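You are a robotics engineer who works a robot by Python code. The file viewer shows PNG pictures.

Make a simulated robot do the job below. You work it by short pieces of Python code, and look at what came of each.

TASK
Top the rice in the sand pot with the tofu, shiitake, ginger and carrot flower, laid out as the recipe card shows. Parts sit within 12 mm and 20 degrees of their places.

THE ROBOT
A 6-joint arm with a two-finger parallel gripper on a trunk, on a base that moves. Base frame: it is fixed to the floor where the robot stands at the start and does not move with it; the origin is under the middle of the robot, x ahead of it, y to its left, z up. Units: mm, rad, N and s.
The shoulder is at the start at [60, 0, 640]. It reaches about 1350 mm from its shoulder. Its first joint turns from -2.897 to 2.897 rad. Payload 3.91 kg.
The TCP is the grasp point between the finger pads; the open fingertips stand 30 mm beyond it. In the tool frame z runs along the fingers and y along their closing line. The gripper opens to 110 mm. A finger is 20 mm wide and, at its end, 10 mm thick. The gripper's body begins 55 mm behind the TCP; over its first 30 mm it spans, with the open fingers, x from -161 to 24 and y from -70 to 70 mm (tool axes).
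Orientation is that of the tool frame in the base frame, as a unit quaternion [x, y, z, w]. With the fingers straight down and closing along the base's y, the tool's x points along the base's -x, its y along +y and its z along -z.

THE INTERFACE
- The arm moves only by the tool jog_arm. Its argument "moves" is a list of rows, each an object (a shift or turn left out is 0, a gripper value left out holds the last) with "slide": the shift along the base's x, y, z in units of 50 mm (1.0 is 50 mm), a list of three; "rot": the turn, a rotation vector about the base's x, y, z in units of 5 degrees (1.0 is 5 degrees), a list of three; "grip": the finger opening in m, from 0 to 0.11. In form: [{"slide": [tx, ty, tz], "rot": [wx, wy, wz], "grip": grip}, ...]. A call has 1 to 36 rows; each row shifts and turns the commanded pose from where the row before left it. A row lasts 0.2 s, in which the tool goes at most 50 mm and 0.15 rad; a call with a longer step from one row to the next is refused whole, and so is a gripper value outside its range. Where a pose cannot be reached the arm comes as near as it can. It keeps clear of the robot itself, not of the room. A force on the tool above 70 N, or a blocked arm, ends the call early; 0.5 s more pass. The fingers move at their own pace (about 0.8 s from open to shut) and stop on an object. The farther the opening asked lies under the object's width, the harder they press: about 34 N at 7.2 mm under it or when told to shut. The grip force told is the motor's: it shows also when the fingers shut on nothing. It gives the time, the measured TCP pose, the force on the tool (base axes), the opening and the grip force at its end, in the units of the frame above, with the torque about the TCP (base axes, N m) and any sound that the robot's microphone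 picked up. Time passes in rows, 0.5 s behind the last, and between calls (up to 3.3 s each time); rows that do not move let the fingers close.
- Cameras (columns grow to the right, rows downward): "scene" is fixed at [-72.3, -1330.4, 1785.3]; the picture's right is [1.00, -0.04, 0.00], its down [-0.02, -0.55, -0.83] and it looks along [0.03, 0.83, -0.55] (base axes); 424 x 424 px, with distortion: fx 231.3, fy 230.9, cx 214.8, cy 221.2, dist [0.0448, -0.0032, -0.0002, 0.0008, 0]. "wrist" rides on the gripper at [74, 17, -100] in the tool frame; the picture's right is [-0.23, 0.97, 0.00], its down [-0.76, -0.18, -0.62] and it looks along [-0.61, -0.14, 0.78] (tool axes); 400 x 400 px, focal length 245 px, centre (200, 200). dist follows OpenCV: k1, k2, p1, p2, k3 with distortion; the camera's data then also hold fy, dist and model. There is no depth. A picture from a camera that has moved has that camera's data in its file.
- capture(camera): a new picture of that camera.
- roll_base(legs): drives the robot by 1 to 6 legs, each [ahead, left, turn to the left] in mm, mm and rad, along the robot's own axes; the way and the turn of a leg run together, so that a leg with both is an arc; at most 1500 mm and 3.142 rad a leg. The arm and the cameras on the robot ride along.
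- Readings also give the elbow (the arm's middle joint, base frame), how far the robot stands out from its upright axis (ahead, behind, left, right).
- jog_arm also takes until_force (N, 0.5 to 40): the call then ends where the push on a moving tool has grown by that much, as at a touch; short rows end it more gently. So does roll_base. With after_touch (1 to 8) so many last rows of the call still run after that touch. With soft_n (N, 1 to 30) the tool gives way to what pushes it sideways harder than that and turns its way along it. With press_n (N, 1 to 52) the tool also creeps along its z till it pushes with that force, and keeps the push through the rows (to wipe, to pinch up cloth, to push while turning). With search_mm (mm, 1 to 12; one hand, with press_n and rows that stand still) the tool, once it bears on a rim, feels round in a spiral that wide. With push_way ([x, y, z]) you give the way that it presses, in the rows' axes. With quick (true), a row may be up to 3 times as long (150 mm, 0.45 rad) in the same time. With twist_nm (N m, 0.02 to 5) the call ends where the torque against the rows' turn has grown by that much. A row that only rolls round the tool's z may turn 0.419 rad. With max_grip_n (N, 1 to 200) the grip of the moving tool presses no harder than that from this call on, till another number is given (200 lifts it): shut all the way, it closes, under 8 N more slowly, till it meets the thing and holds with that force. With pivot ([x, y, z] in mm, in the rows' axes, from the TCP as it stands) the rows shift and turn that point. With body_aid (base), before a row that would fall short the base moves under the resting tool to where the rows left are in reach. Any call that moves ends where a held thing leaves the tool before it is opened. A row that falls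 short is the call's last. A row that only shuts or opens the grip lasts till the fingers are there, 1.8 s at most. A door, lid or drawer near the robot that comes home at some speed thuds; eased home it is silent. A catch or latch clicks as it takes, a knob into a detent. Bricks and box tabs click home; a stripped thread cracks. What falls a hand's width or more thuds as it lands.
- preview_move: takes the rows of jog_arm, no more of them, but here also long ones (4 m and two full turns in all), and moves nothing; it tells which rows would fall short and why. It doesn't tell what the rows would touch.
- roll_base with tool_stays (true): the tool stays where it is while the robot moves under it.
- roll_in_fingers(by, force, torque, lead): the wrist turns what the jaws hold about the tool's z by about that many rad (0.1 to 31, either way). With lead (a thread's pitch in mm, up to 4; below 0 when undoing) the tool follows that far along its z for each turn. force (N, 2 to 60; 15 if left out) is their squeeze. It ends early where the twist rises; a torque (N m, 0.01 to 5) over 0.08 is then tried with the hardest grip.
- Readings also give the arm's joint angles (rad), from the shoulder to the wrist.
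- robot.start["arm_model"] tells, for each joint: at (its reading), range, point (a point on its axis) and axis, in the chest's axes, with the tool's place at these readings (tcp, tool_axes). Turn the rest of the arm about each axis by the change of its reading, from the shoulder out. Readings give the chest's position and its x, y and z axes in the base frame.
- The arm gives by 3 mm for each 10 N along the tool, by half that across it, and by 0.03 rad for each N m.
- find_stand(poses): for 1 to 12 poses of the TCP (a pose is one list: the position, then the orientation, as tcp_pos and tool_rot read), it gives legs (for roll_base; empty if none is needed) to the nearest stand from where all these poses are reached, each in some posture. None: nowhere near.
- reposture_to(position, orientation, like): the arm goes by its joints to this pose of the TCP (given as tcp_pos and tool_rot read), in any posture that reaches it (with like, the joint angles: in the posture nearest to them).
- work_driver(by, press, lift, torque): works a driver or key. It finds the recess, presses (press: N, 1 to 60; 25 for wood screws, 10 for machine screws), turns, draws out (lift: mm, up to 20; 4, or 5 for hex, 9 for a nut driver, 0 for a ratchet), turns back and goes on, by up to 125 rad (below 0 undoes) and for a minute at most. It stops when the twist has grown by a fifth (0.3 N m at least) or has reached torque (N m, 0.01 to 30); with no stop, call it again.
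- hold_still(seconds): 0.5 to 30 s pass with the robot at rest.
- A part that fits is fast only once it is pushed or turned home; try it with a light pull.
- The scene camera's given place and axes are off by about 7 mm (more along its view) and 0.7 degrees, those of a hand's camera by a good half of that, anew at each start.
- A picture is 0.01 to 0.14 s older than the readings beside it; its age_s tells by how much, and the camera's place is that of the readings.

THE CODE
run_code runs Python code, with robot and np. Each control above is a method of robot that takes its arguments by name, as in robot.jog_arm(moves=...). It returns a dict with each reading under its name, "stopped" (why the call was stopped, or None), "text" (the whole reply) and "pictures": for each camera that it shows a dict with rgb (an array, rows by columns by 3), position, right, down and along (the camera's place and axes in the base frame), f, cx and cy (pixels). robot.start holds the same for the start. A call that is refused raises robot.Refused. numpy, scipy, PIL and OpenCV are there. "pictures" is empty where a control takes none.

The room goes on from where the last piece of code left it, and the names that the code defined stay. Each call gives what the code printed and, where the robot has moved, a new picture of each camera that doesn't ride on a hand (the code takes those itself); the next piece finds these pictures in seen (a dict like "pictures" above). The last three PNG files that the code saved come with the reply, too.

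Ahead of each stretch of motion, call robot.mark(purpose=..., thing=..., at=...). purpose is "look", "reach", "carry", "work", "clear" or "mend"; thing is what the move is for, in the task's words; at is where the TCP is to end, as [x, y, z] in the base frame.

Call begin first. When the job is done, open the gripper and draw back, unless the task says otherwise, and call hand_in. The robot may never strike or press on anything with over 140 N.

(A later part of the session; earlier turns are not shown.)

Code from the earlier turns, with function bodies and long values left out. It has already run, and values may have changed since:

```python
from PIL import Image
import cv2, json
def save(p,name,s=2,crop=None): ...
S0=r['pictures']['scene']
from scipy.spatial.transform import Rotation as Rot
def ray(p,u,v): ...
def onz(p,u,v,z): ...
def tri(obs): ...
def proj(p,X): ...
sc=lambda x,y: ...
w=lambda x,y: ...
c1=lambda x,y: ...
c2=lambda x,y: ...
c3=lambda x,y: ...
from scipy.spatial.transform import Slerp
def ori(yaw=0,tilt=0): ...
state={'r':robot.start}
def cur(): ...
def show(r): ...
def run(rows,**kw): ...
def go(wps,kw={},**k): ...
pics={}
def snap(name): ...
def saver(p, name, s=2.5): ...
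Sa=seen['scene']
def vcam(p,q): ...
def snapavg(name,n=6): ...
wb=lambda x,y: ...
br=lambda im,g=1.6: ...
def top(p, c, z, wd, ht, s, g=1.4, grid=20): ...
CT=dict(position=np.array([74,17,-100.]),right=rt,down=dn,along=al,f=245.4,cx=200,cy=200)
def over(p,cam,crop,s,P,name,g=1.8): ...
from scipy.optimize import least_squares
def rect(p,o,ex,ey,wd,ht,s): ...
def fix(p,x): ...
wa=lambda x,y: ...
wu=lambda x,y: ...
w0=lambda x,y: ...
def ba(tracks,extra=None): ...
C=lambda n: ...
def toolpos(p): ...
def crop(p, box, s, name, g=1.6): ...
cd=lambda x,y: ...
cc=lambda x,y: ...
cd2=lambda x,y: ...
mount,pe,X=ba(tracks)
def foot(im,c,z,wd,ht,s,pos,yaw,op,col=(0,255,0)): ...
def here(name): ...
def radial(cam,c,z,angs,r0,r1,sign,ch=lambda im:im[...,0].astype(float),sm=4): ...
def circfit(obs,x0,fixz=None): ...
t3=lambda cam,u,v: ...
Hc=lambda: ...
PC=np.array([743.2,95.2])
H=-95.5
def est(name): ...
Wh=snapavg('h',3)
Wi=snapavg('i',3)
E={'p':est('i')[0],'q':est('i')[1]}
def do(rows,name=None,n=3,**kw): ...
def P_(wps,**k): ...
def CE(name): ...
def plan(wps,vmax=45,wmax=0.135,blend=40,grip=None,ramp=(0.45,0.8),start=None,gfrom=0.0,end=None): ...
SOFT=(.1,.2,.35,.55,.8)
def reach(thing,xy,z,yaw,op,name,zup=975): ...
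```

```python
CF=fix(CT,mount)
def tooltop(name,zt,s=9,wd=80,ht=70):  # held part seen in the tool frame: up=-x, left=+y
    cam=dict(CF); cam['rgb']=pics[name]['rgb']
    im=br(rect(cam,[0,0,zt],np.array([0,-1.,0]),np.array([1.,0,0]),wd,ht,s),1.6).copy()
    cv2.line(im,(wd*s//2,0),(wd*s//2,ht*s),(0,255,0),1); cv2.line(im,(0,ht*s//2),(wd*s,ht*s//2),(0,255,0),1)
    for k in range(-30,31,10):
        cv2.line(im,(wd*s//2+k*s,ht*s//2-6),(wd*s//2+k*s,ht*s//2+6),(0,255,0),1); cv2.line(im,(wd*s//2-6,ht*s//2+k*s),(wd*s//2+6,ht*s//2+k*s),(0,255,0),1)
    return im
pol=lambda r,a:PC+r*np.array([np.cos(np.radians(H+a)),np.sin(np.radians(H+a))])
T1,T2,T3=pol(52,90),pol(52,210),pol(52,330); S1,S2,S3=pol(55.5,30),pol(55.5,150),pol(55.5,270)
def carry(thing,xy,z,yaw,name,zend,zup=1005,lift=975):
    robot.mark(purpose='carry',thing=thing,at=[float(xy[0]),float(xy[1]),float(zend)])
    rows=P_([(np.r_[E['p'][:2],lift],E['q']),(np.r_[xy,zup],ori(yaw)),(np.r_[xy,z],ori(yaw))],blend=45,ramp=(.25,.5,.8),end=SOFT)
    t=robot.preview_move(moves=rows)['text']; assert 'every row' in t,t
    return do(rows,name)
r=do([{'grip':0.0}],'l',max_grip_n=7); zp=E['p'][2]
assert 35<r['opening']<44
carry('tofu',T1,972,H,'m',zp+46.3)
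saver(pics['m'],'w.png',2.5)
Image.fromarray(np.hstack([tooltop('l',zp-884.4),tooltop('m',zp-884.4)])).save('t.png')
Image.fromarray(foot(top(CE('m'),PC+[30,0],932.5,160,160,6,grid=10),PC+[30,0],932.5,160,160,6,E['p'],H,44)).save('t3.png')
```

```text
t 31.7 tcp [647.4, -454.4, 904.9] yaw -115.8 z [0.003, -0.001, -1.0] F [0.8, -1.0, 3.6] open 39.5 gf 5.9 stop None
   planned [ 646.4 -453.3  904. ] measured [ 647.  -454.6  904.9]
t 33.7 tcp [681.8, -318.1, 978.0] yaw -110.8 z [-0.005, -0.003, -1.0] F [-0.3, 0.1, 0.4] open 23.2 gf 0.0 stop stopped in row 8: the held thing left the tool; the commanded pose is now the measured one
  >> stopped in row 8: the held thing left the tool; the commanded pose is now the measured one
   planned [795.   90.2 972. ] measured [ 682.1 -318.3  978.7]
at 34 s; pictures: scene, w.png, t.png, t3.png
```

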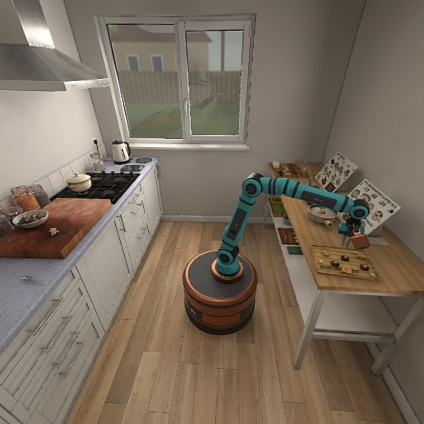

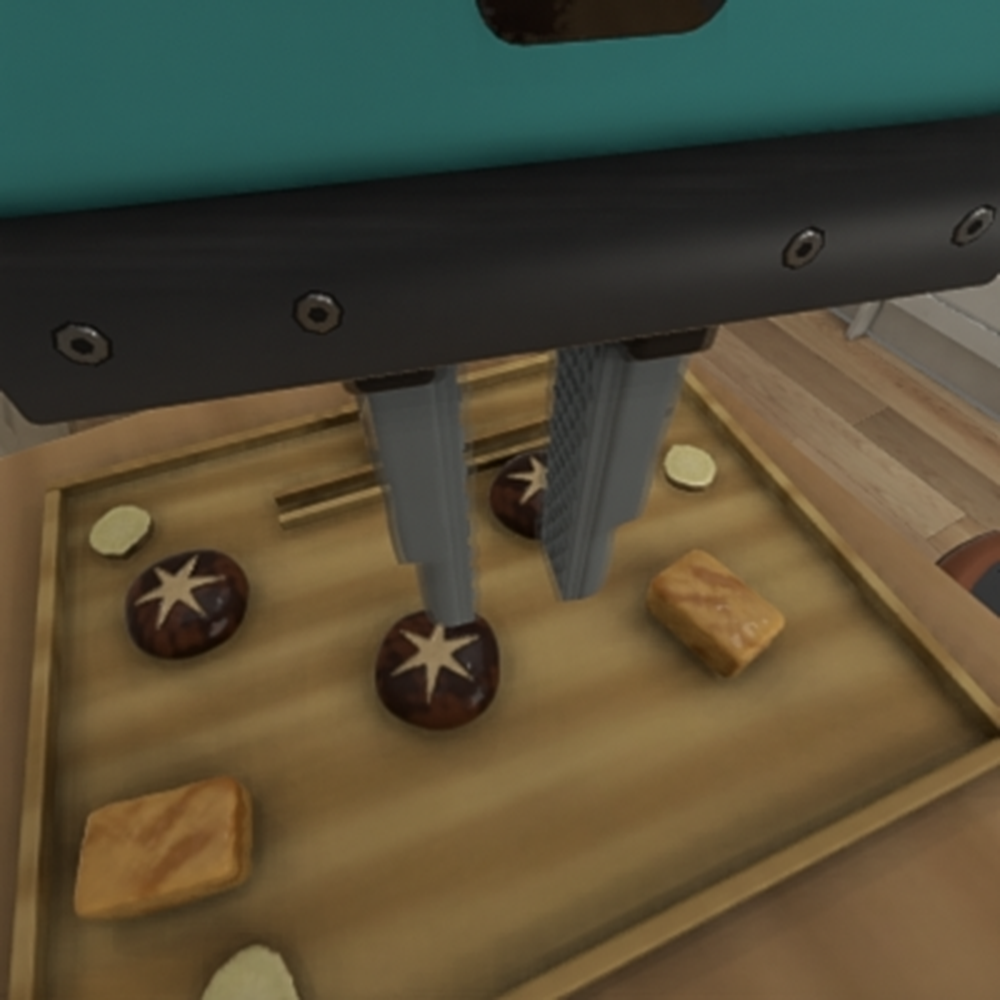

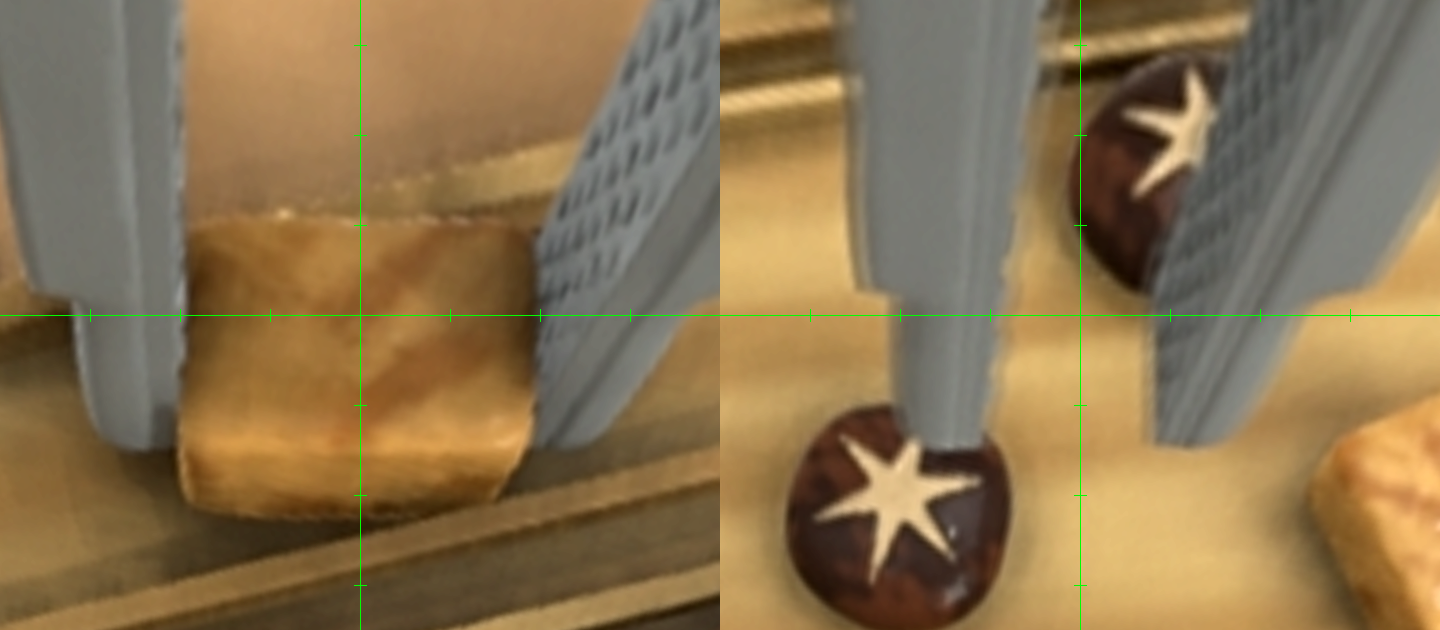

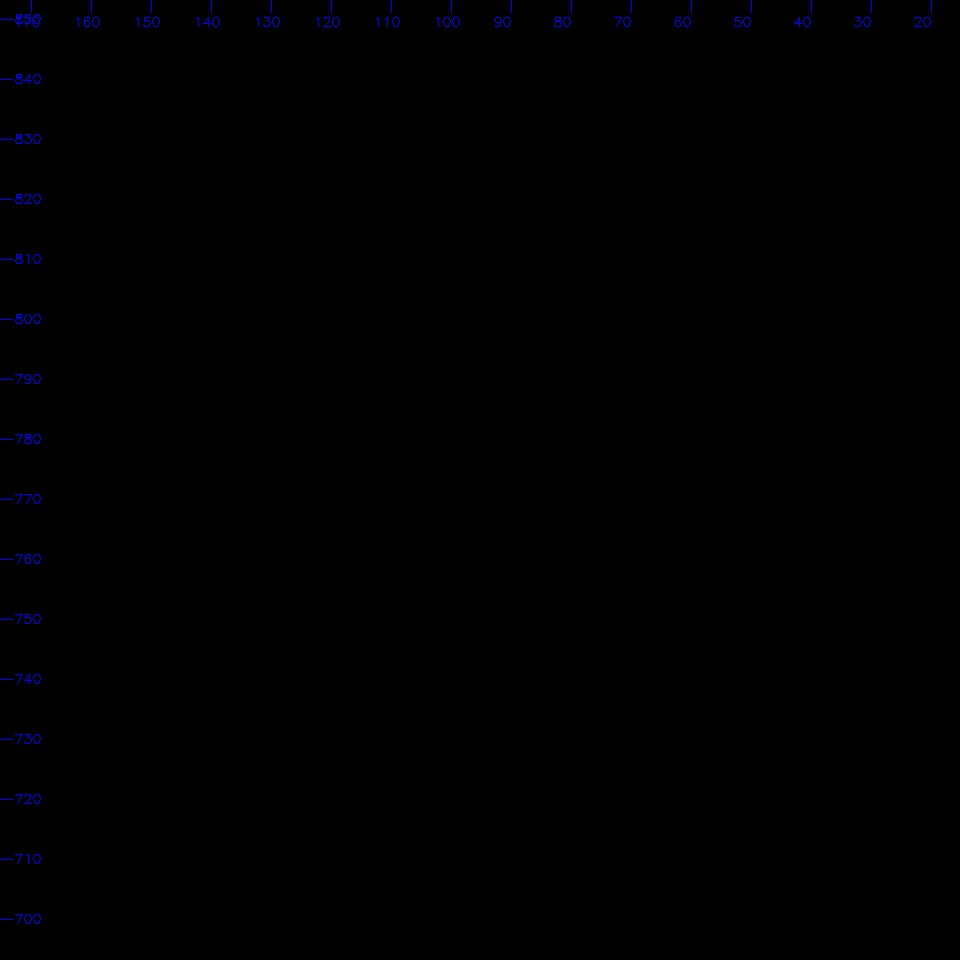

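```python
print(state['r']['text'])
Sm=robot.capture(camera='scene')['pictures']['scene']; save(Sm,'sc2.png',12,(300,225,385,295))
snapavg('m2',4); crop(pics['m2'],(90,120,300,260),6,'w.png')
crop(pics['l'],(130,170,290,290),8,'w2.png')
```

```text
time: 33.7
tcp_pos: [681.8, -318.1, 978.0]
tool_rot: [0.823, 0.568, -0.003, 0.0]
ft_force: [-0.3, 0.1, 0.4]
torque: [0.02, -0.02, -0.02]
opening: 23.2
gripper_force: 0.0
joint angles: [0.471, 0.171, 0.0, 1.538, -0.003, 1.433, 1.464]
elbow: [189.5, -68.1, 1214.6]
joints allow a turn about the tool's z of: [1.396, -4.363]
robot x, y, heading: [3.6, 2.1, -0.002]
stands out: [749.0, 305.0, 305.0, 491.0]
chest position: [61.1, -2.1, 638.3]
chest axes: [[1.0, 0.0003, -0.0034], [-0.0002, 1.0, 0.002], [0.0034, -0.002, 1.0]]
stopped in row 8: the held thing left the tool; the commanded pose is now the measured one
at 35 s; pictures: sc2.png, w.png, w2.png
```

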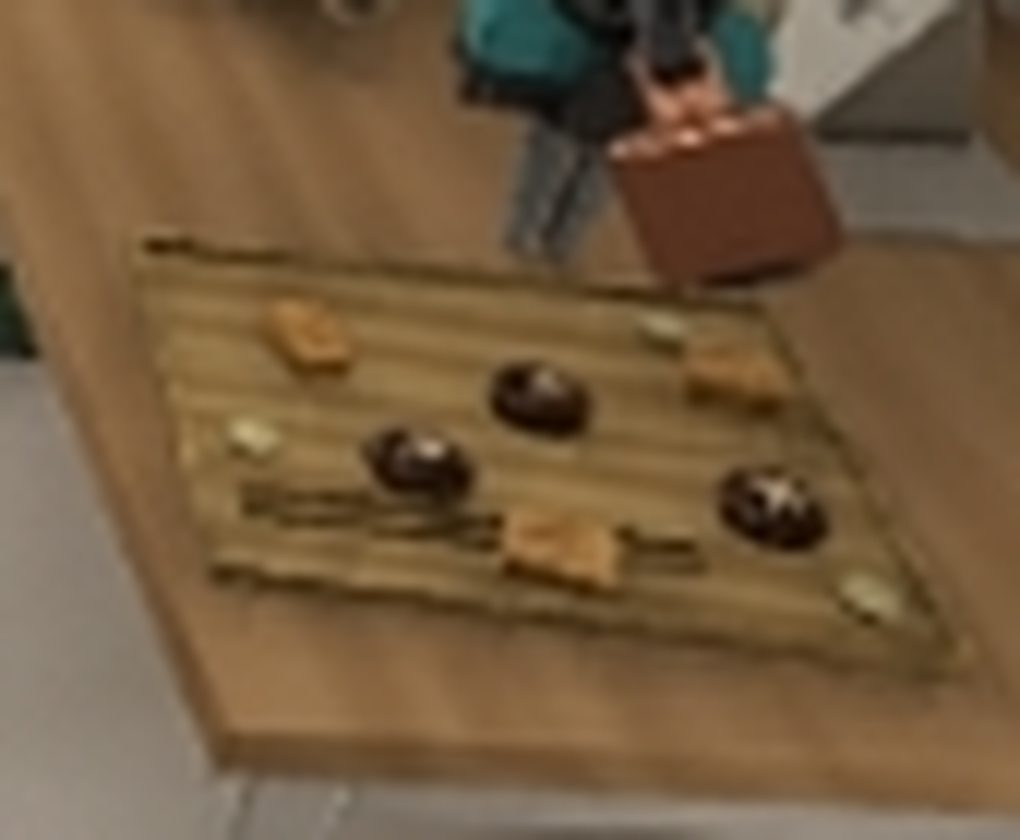

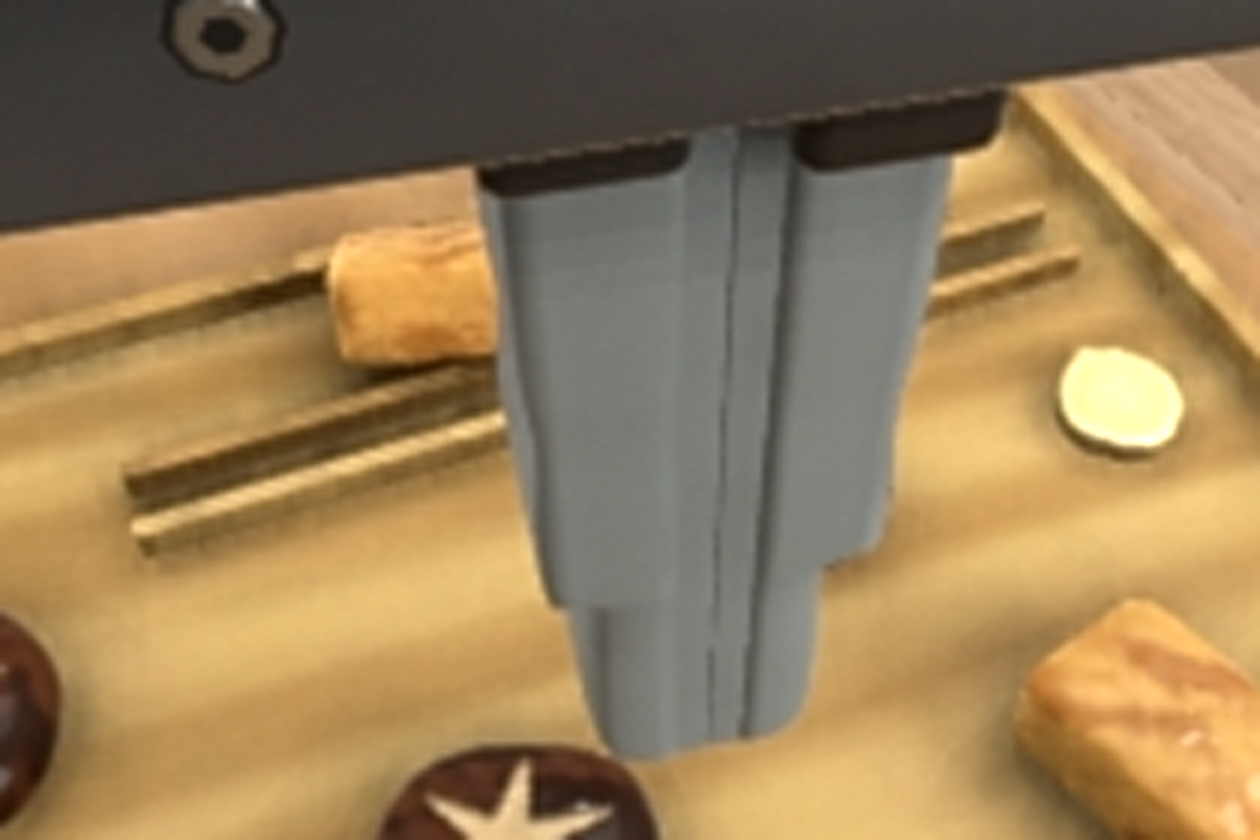

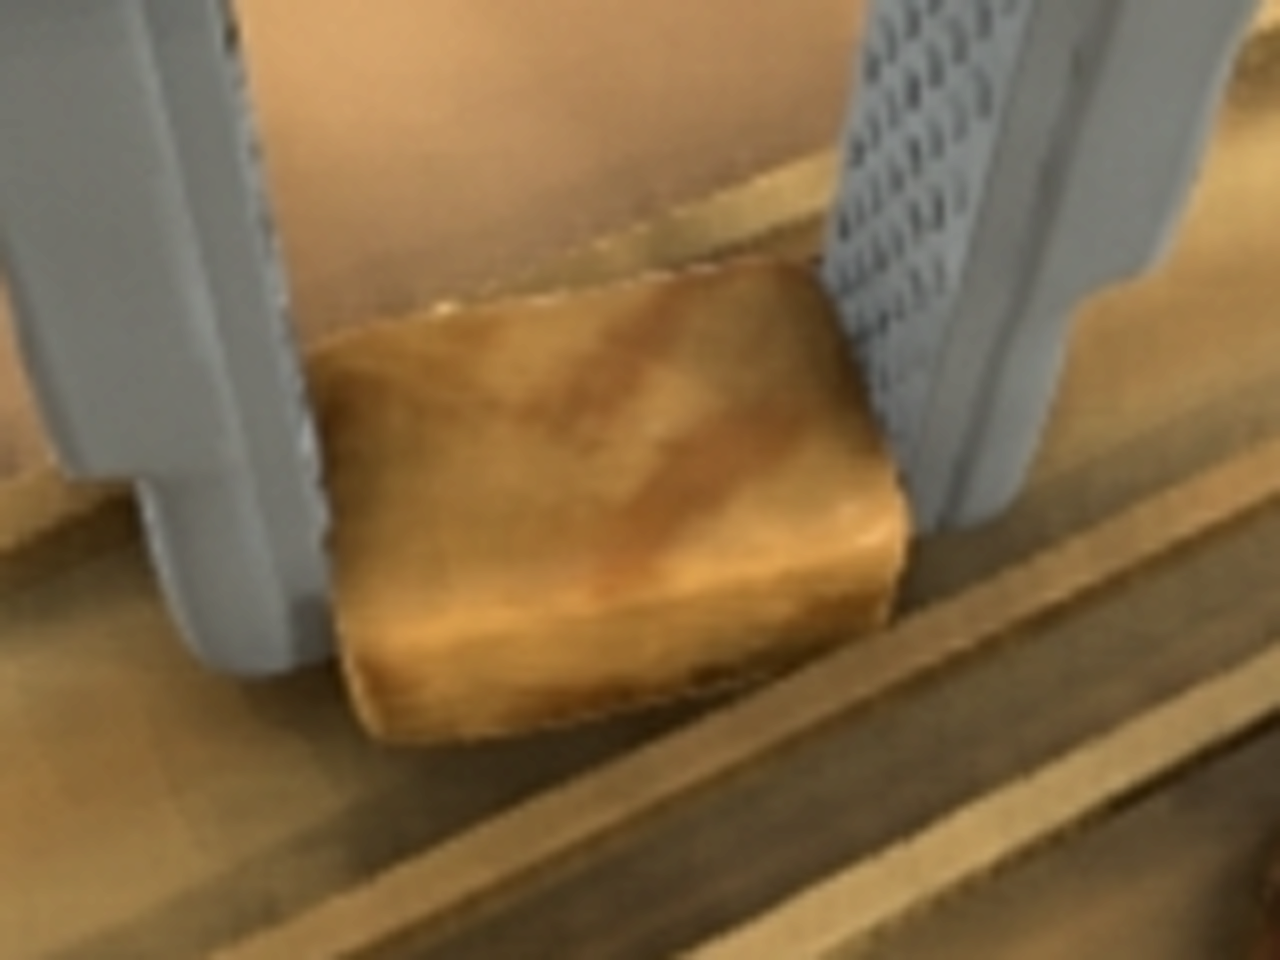

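```python
pics['m2']['E']=pics['m']['E']
a=top(C('c'),(675,-380),871,240,320,3,grid=20); b=top(CE('m2'),(675,-380),871,240,320,3,grid=20)
Image.fromarray(np.hstack([a,b])).save('t.png')
Sb=dict(S0); 
A=np.mean([robot.capture(camera='scene')['pictures']['scene']['rgb'].astype(float) for _ in range(6)],0)
f=lambda im:cv2.resize(im[240:285,305:385].astype(np.uint8),None,fx=12,fy=12,interpolation=cv2.INTER_CUBIC)
Image.fromarray(np.vstack([f(Sa['rgb']),f(A)])).save('sc2.png')
for nm,box in [('tray',(246,262,312,345)),('tray2',(262,282,350,382)),('corner',(280,296,312,330))]:
    g0=cv2.cvtColor(Sa['rgb'],cv2.COLOR_RGB2GRAY).astype(np.float32)[box[0]:box[1],box[2]:box[3]]; g1=cv2.cvtColor(A.astype(np.uint8),cv2.COLOR_RGB2GRAY).astype(np.float32)[box[0]:box[1],box[2]:box[3]]
    print(nm,cv2.findTransformECC(g0,g1,np.eye(2,3,dtype=np.float32),cv2.MOTION_TRANSLATION)[1][:,2].round(2).tolist())
```

```text
tray [-0.17000000178813934, -0.05999999865889549]
tray2 [-0.33000001311302185, -0.05000000074505806]
corner [-0.0, -0.07999999821186066]
at 35 s; pictures: t.png, sc2.png
```

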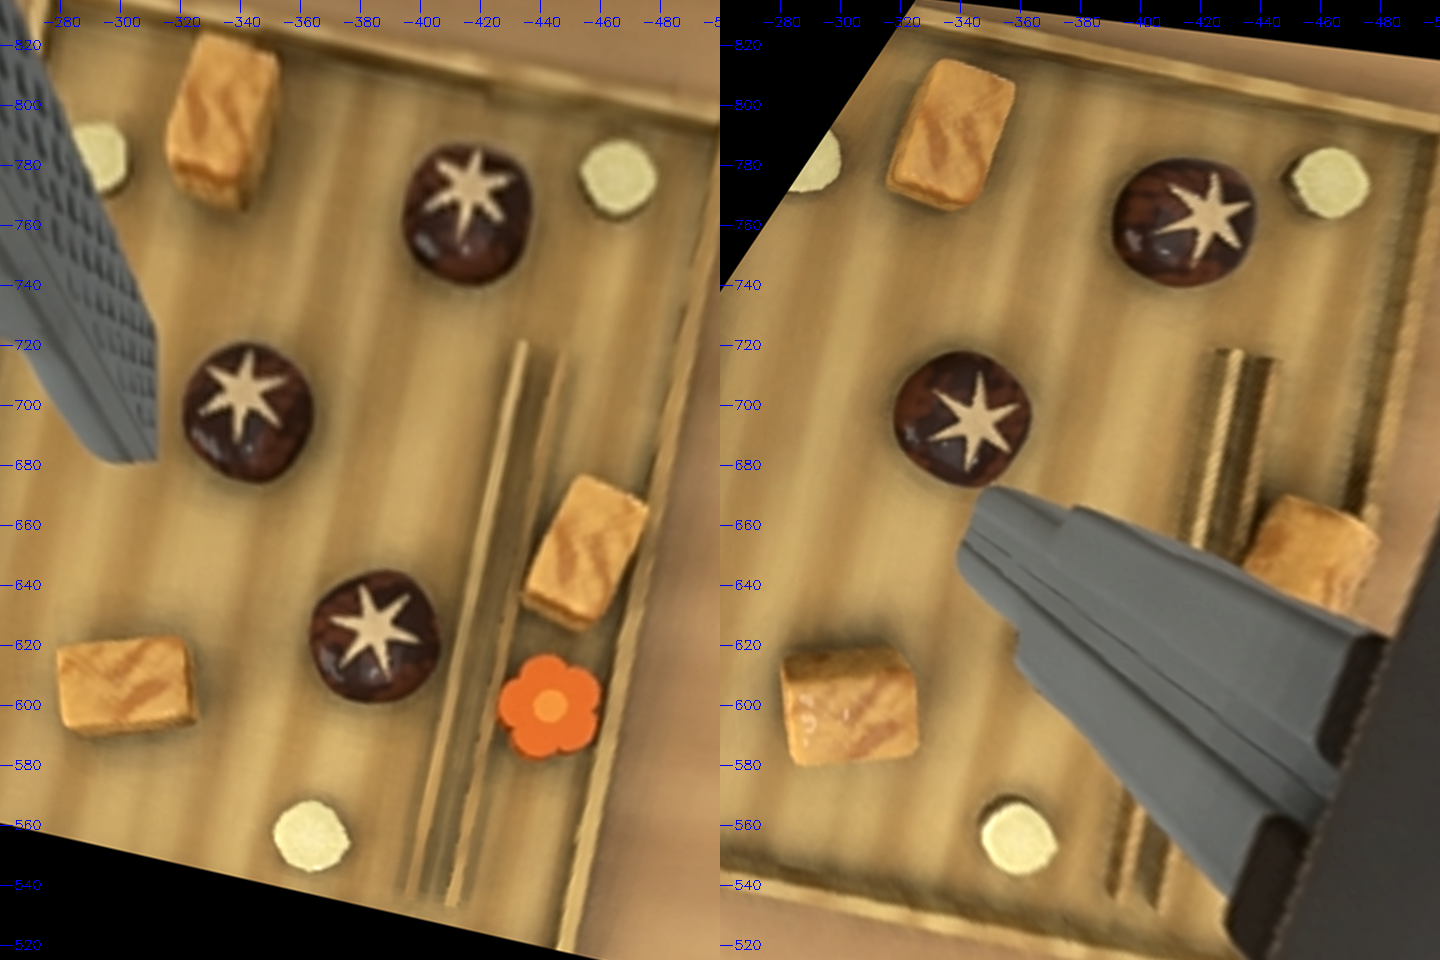

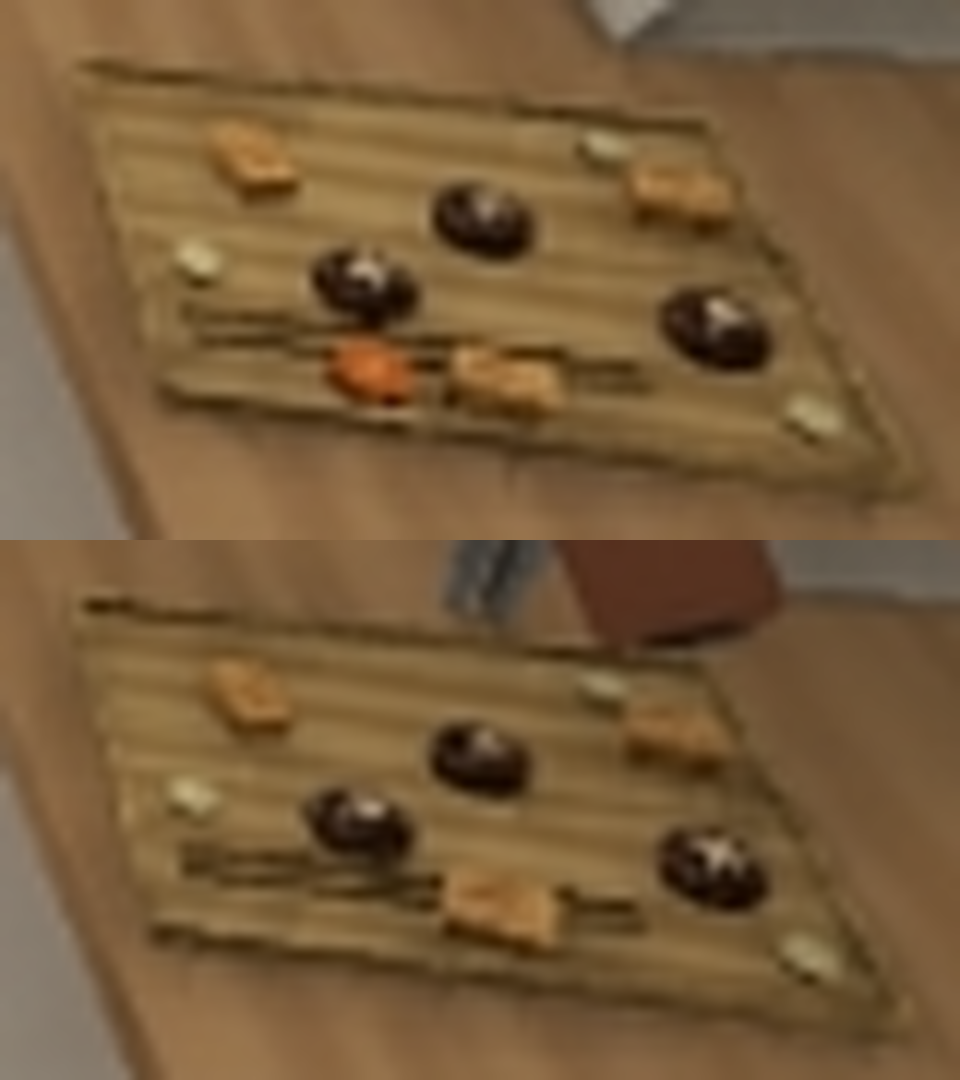

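```python
robot.mark(purpose='mend',thing='tofu',at=[645,-451,940])
rows=P_([([648,-440,965],ori(-114)),([645,-451,940],ori(-114))],grip=54,blend=30,vmax=35,end=(.3,.6))
do(rows,'n',4,max_grip_n=12)
crop(pics['n'],(110,180,290,320),7,'w.png')
Image.fromarray(top(CE('n'),(645,-450),884,90,90,10,grid=10)).save('t.png')
```

```text
t 37.5 tcp [644.9, -449.0, 938.8] yaw -120.2 z [-0.007, 0.0, -1.0] F [1.2, 0.1, 0.1] open 54.4 gf 0.1 stop None
   planned [ 645. -451.  940.] measured [ 645.2 -449.   939.6]
at 38 s; pictures: scene, w.png, t.png
```

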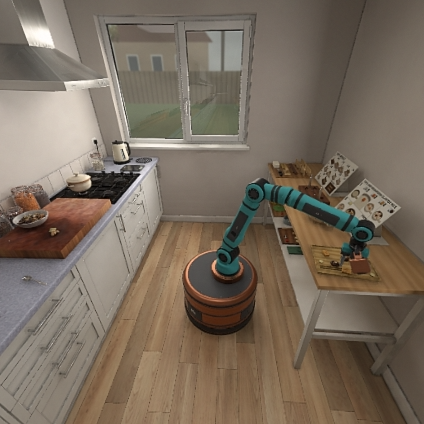

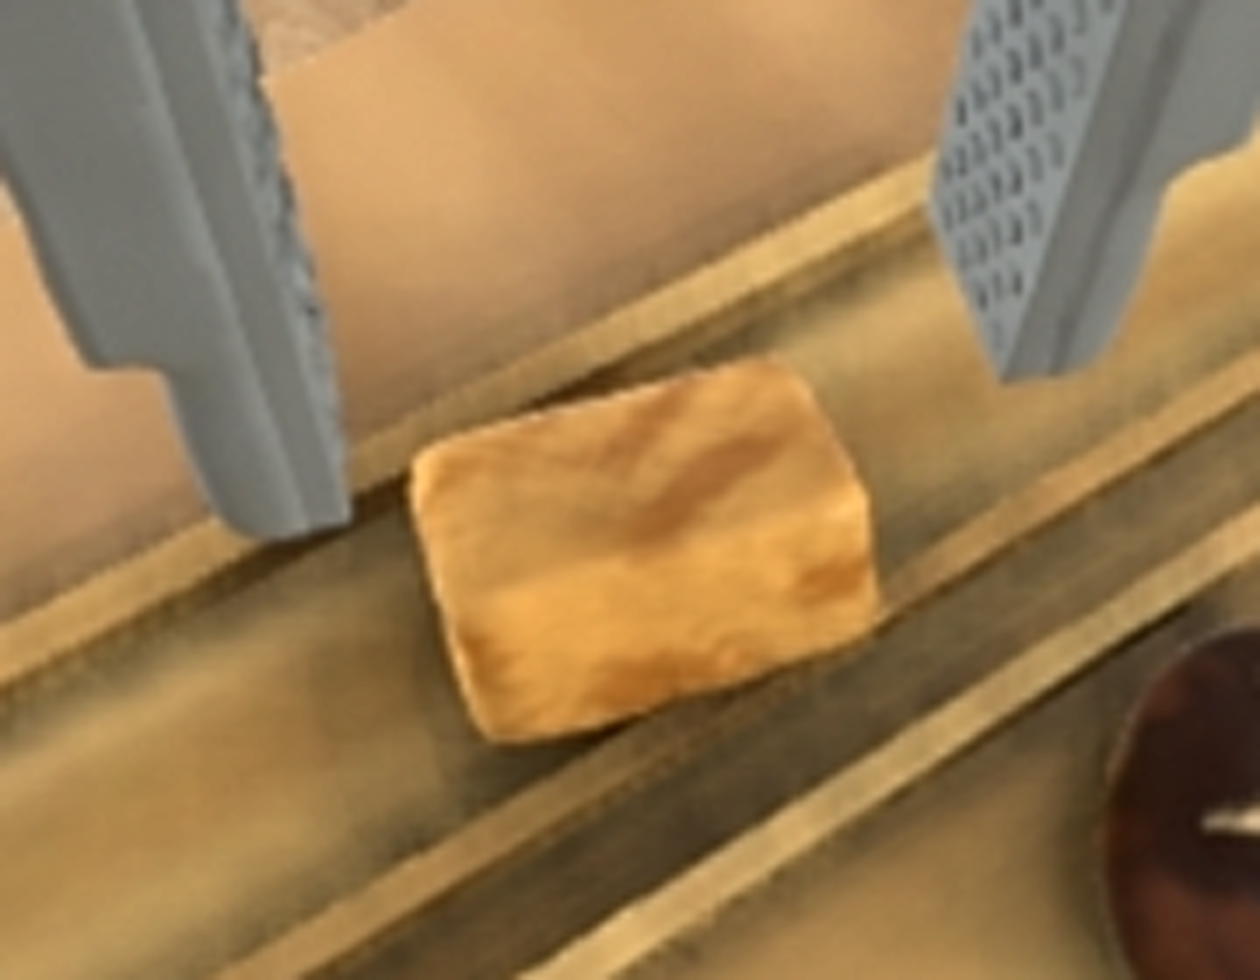

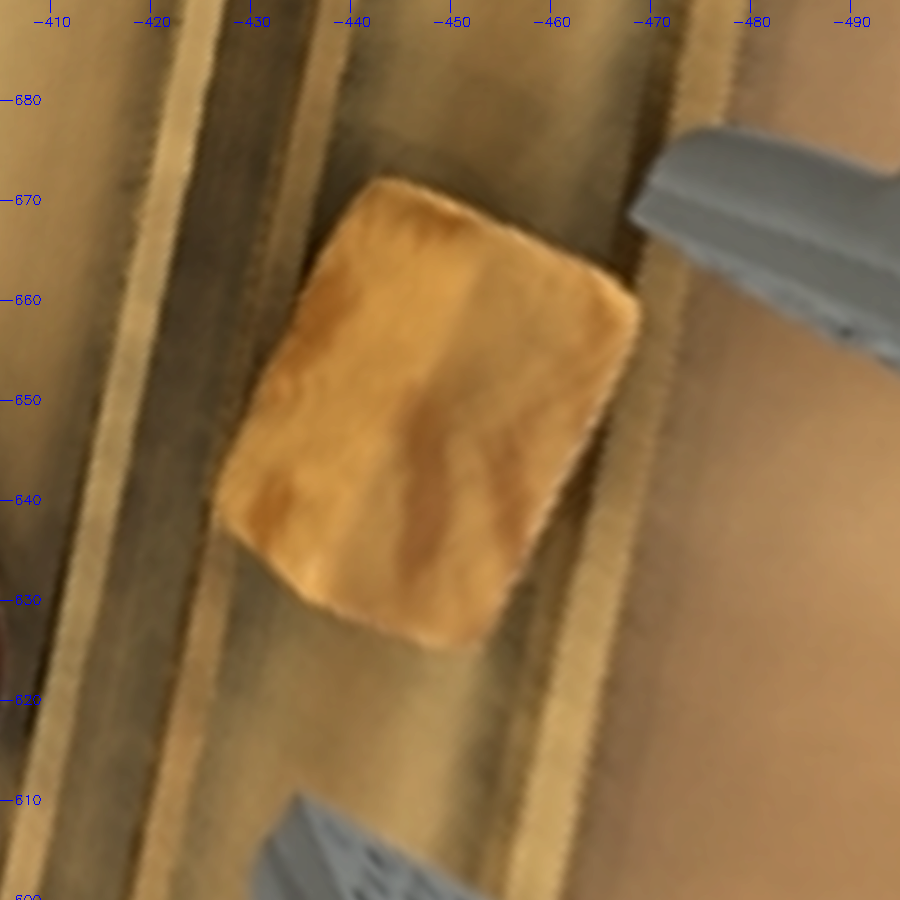

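```python
def do(rows,name=None,n=3,**kw):
    p,q=E['p'].copy(),E['q']
    for r_ in rows:
        p=p+50*np.array(r_.get('slide',[0,0,0])); q=Rot.from_rotvec(np.radians(5*np.array(r_.get('rot',[0,0,0]))))*q
    r=run(rows,**kw); name=name or 'last'; snapavg(name,n); pm,qm=est(name)
    dq=(qm*q.inv()).as_rotvec(); big=np.linalg.norm(pm-p)>4
    E['p']=pm if big else p+(pm-p)*.5
    if r['stopped']: E['p'][2]=pm[2]
    E['q']=qm if np.linalg.norm(dq)>.02 else Rot.from_rotvec(dq*.4)*q
    pics[name]['E']=(E['p'].copy(),E['q'])
    print('   planned',p,'measured',pm); return r
E['p'],E['q']=est('n'); pics['n']['E']=(E['p'].copy(),E['q'])
def boxfit(cam,uv,sg,x0,dims=None,flat=False):
    sg=np.array(sg,float); allc=np.array([(a,b,c) for a in(1,-1) for b in(1,-1) for c in(1,-1)],float)
    def res(x):
        R=Rot.from_euler('ZYX',x[3:6],degrees=True); d=x[6:9]
        o=[(proj(cam,x[:3]+R.apply(sg*d/2))-uv).ravel(),[((x[:3]+R.apply(allc*d/2))[:,2].min()-866)/1.0]]
        o.append((d-dims)/.3 if dims is not None else (d-[40,26,18])/3)
        if flat: o.append(x[4:6]*5)
        return np.concatenate(o)
    s=least_squares(res,np.r_[x0,40,26,18]); print(s.x,'res',np.abs(s.fun).max().round(1)); return s.x
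sg=[(1,-1,1),(-1,-1,1),(1,1,1),(-1,1,1),(1,1,-1),(-1,1,-1)]
cl=lambda x,y:(400-130-x/8,400-170-y/8)
b0=boxfit(CE('l'),np.array([cl(*t) for t in[(295,350),(800,255),(335,648),(915,535),(375,748),(892,632)]]),sg,[646,-452,875,-26,0,0],flat=True)
cn=lambda x,y:(400-110-x/7,400-180-y/7)
b1=boxfit(CE('n'),np.array([cn(*t) for t in[(410,458),(785,353),(452,600),(868,495),(490,748),(882,625)]]),sg,[646,-452,878,-26,0,20],dims=b0[6:])
Rb=Rot.from_euler('ZYX',b1[3:6],degrees=True); print(Rb.as_matrix().round(2).tolist())
print(tri([(CE('n'),*cn(410,458)),(CE('m2'),400-90-335/6,400-120-238/6)]))
```

```text
[ 646.8 -453.4  873.7  -25.8    0.     0.    39.9   25.1   15.6] res 1.4
[ 647.4 -447.9  878.8  -26.4    0.2   28.1   39.8   25.1   15.7] res 1.2
[[0.9, 0.39, -0.21], [-0.44, 0.79, -0.42], [-0.0, 0.47, 0.88]]
(array([ 659.6, -469.4,  880.9]), [0.3, 0.3])
at 38 s; pictures: none, as the robot has not moved
```

```python
robot.mark(purpose='mend',thing='tofu',at=[647.4,-447.9,903])
do(P_([([647.4,-447.9,925],ori(-116.4)),([647.4,-447.9,903],ori(-116.4))],vmax=10,blend=8,ramp=(.6,),end=(.3,.6)),'o',until_force=4)
Image.fromarray(tooltop('o',21)).save('t.png')
```

```text
t 39.5 tcp [646.9, -448.7, 904.0] yaw -116.5 z [-0.001, -0.003, -1.0] F [-0.2, -2.0, 1.6] open 54.0 gf 0.0 stop None
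   planned [ 647.4 -447.9  903. ] measured [ 646.8 -449.8  903.9]
at 40 s; pictures: scene, t.png
```

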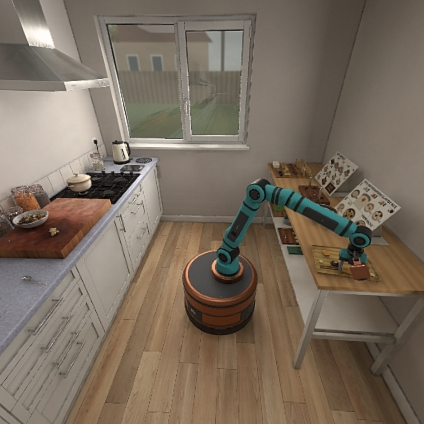

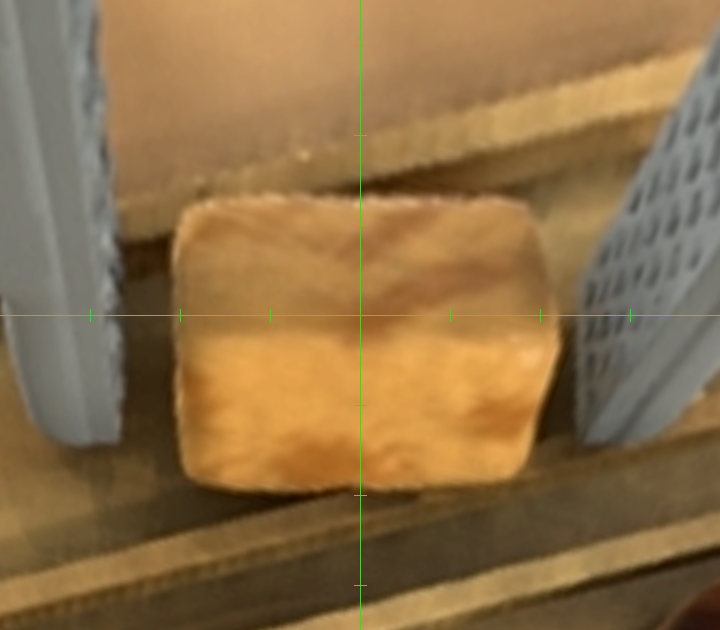

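```python
r=do([{'grip':0.0}],'p',max_grip_n=12); zp=E['p'][2]
if 35<r['opening']<44:
    robot.mark(purpose='carry',thing='tofu',at=[float(T1[0]),float(T1[1]),950.])
    r=do([{'slide':[0,0,d/50]} for d in (2,4,7,10,8)],'q')
    Image.fromarray(np.hstack([tooltop('p',21),tooltop('q',21)])).save('t.png')
```

```text
t 41.5 tcp [646.5, -448.2, 904.1] yaw -116.4 z [0.004, -0.007, -1.0] F [-0.4, -0.1, 3.5] open 39.2 gf 10.2 stop None
   planned [ 647.1 -448.9  903.5] measured [ 646.8 -448.8  904. ]
t 43.0 tcp [648.5, -448.3, 933.8] yaw -116.4 z [0.005, -0.004, -1.0] F [0.2, -0.5, -0.5] open 39.3 gf 9.9 stop None
   planned [ 646.9 -448.9  934.7] measured [ 648.3 -448.8  935. ]
at 43 s; pictures: scene, t.png
```

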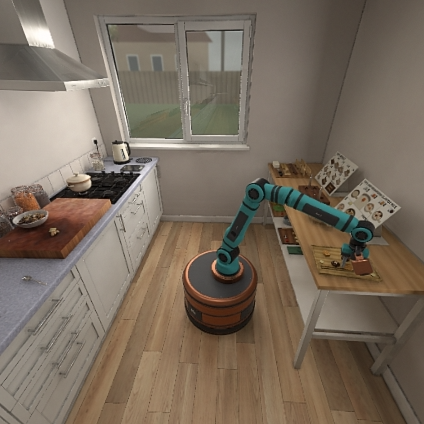

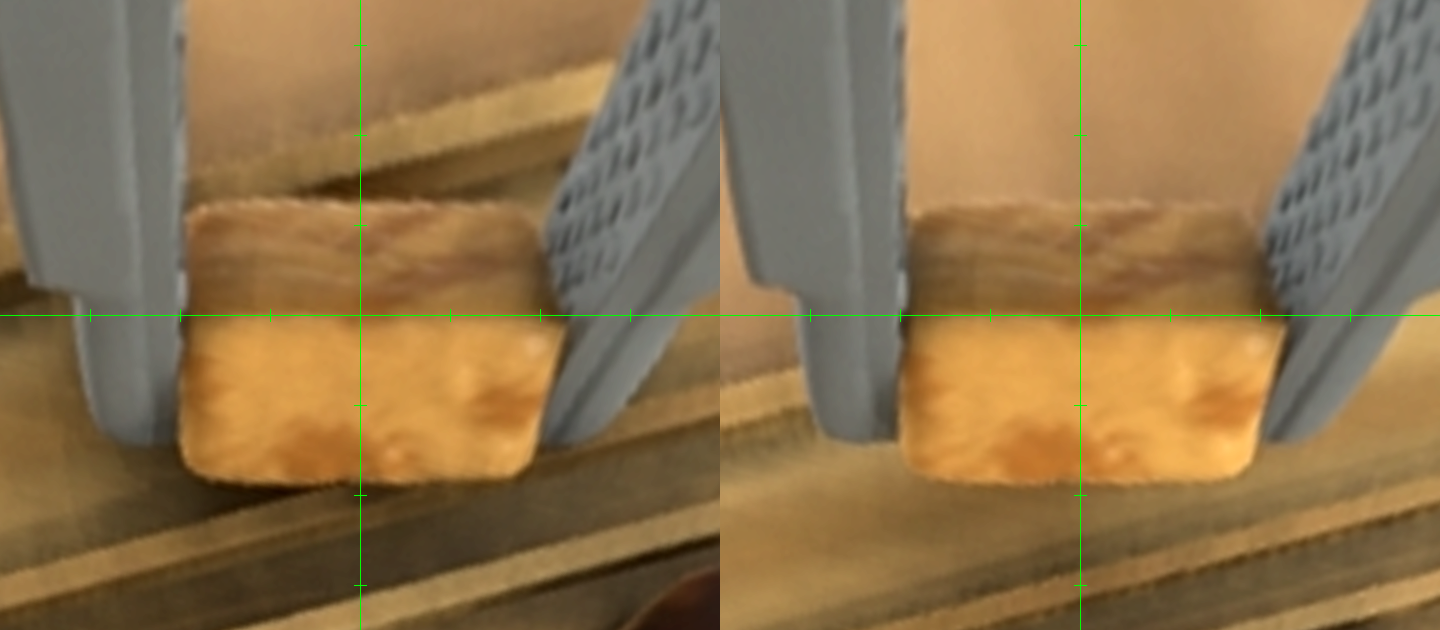

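```python
def tt(u,v,zt,s=9,wd=80,ht=70): return proj(CF,[(v/s-ht/2),-(u/s-wd/2),zt])[0]
uv=np.array([tt(*t,21) for t in[(185,203),(540,205),(183,320),(567,322),(181,485),(531,485)]])
def corners(x,d=(40,25.3,16.2)):
    # tool frame; box axes: long=+y, wide=+x (toward camera), up=-z ; x=(cx,cy,cz,roll)
    a=np.radians(x[3]); W=np.array([np.cos(a),0,-np.sin(a)]); U=np.array([-np.sin(a),0,-np.cos(a)]); L=np.array([0,1.,0])
    return np.array([x[:3]+L*s[0]*d[0]/2+W*s[1]*d[1]/2+U*s[2]*d[2]/2 for s in sg])
s=least_squares(lambda x:np.r_[(proj(CF,corners(x))-uv).ravel(),x[1]*2,(x[2]-24.5)/1.5],[0,0,25,30]); print(s.x,s.fun.round(1))
tb=s.x
for t in (20,25,30,35):
    q=ori(H,t); c=q.apply(tb[:3]); a=np.radians(tb[3]-t)
    low=c[2]-8.1*np.cos(a)-12.6*abs(np.sin(a)); ft=q.apply([[10,0,30],[-10,0,30]])[:,2].min()
    print(t,'centre',c,'tofu low',round(low,1),'finger low',round(ft,1))
```

```text
[ 1.4 -0.1 23.8 31.3] [ 0.6 -1.   0.9 -0.7  0.3 -1.3 -2.  -0.5  0.3  1.7  0.5  1.6 -0.2 -0.4]
20 centre [ -0.8  -6.8 -22.9] tofu low -33.3 finger low -31.6
25 centre [ -1.   -8.8 -22.2] tofu low -31.6 finger low -31.4
30 centre [ -1.1 -10.6 -21.3] tofu low -29.7 finger low -31.0
35 centre [ -1.3 -12.5 -20.3] tofu low -29.2 finger low -30.3
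at 43 s; pictures: none, as the robot has not moved
```

```python
q1=ori(H,22); xy=np.array([795.7,96.2])
rows=P_([(np.r_[E['p'][:2],980],E['q']),(np.r_[xy,1005],q1),(np.r_[xy,972],q1)],blend=45,ramp=(.3,.55,.8),end=SOFT)
print(robot.preview_move(moves=rows)['text'])
r=do(rows,'r')
saver(pics['r'],'w.png',2.5)
im=top(CE('r'),PC+[30,0],932.5,160,160,6,grid=10); cv2.circle(im,(480,480+180),92*6,(0,255,0),1)
Image.fromarray(im).save('t3.png')
```

```text
every row is in reach
t 48.0 tcp [793.0, 95.4, 971.1] yaw -95.5 z [-0.035, -0.376, -0.926] F [0.6, -0.6, -0.6] open 39.3 gf 9.9 stop None
   planned [795.7  96.2 972. ] measured [793.6  95.5 972.1]
at 48 s; pictures: scene, w.png, t3.png
```

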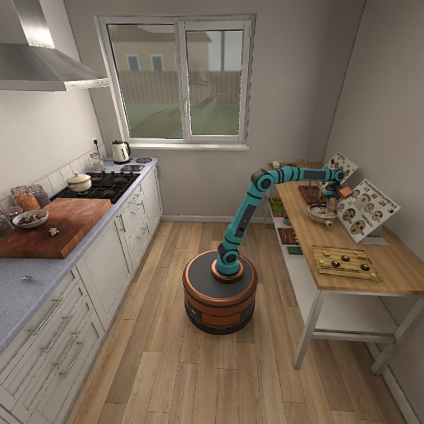

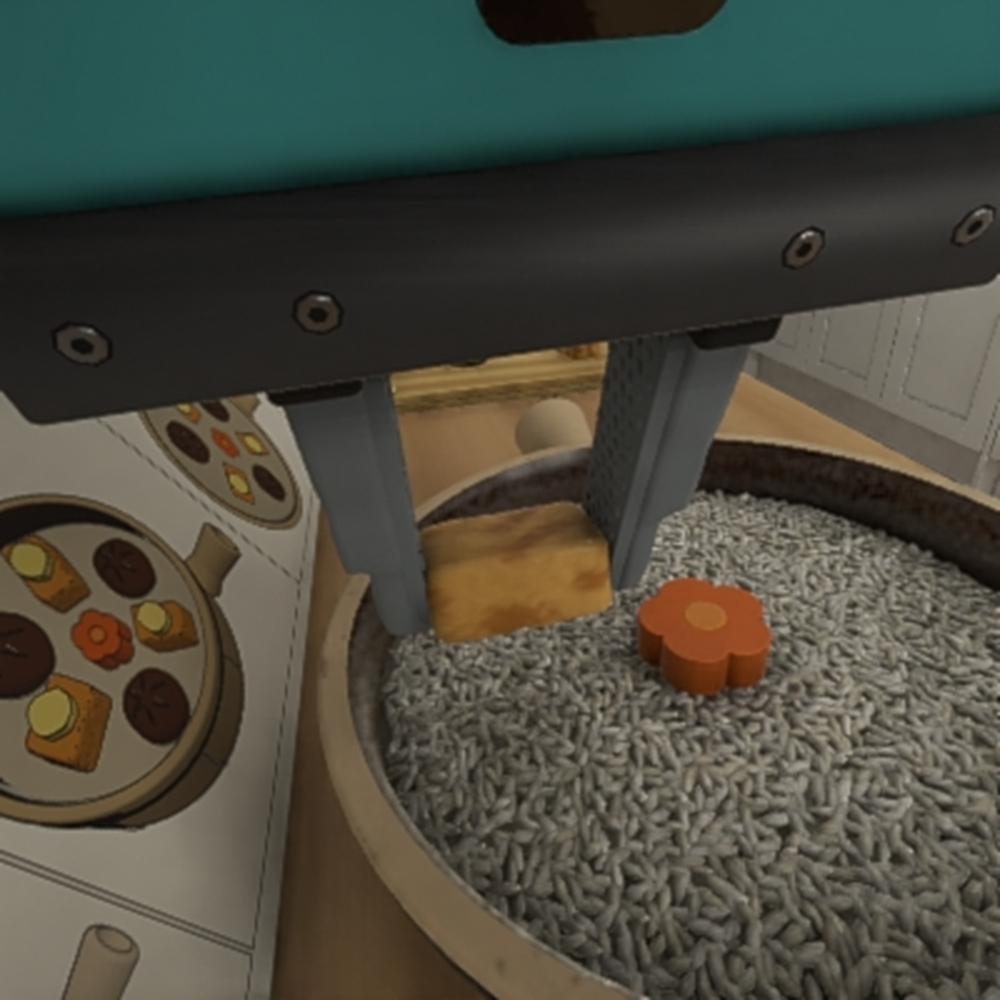

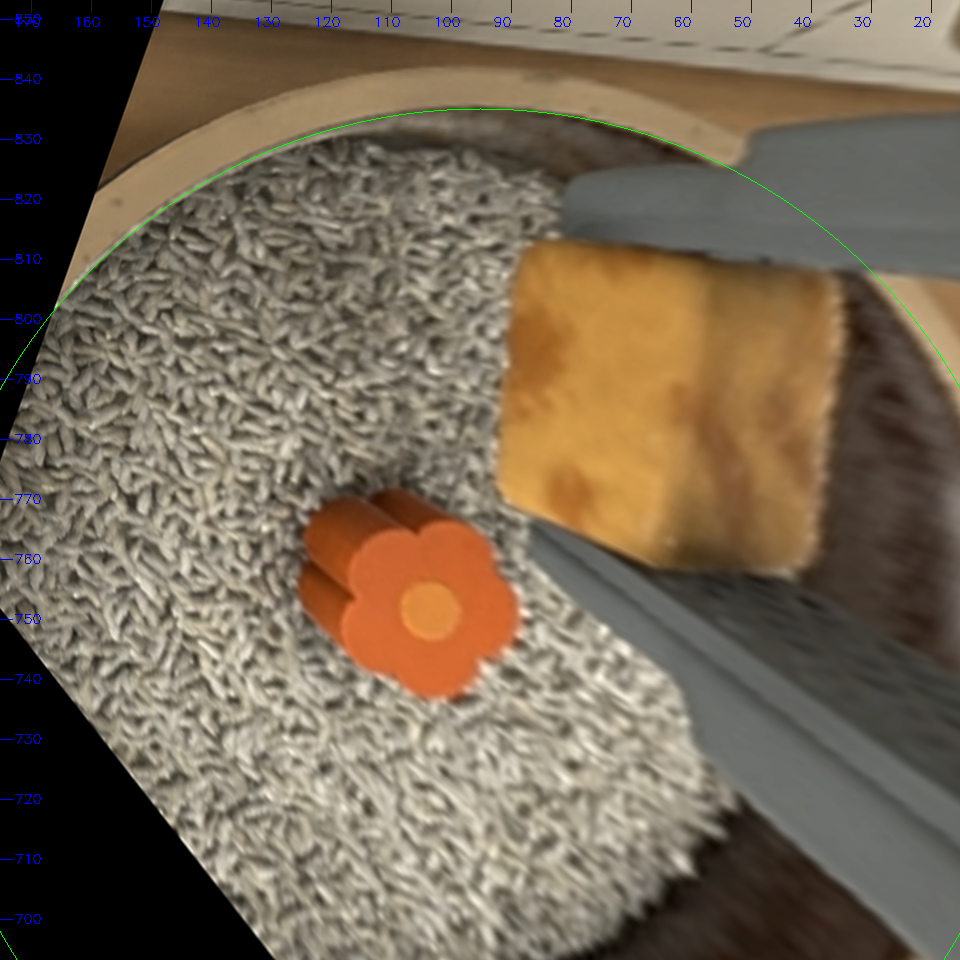

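```python
wv=lambda x,y:(400-x/2.5,400-y/2.5)
cj=proj(CE('j'),[743.2+105-467/4.5,95.2+105-467/4.5,923.5])[0]
print('carrot',tri([(CE('r'),*wv(705,616)),(CE('j'),*cj)]))
print('handle',tri([(CE('r'),*wv(550,428)),(C('g'),*wu(612,490)),(C('a'),*wa(378,360))]))
rows=P_([(np.r_[xy,962],q1),(np.r_[xy,949],q1)],vmax=5,blend=5,ramp=(1,))+[{'slide':[0,0,-1.5/50]}]*5
r=do(rows,'s',until_force=2.5)
saver(pics['s'],'w.png',2.5)
```

```text
carrot (array([744.8,  95.7, 923.3]), [0.7, 0.7])
handle (array([728. , -58.2, 912.5]), [0.6, 1.4, 0.9])
t 50.5 tcp [796.4, 97.2, 945.8] yaw -95.6 z [-0.035, -0.376, -0.926] F [1.2, -0.3, 1.1] open 39.3 gf 9.9 stop stopped in row 10: the force on the tool changed by as much as was asked; the commanded pose now lies on the row's line, as far along as the tool got
   planned [795.7  96.2 941.5] measured [796.   96.8 946.5]
at 50 s; pictures: scene, w.png
```

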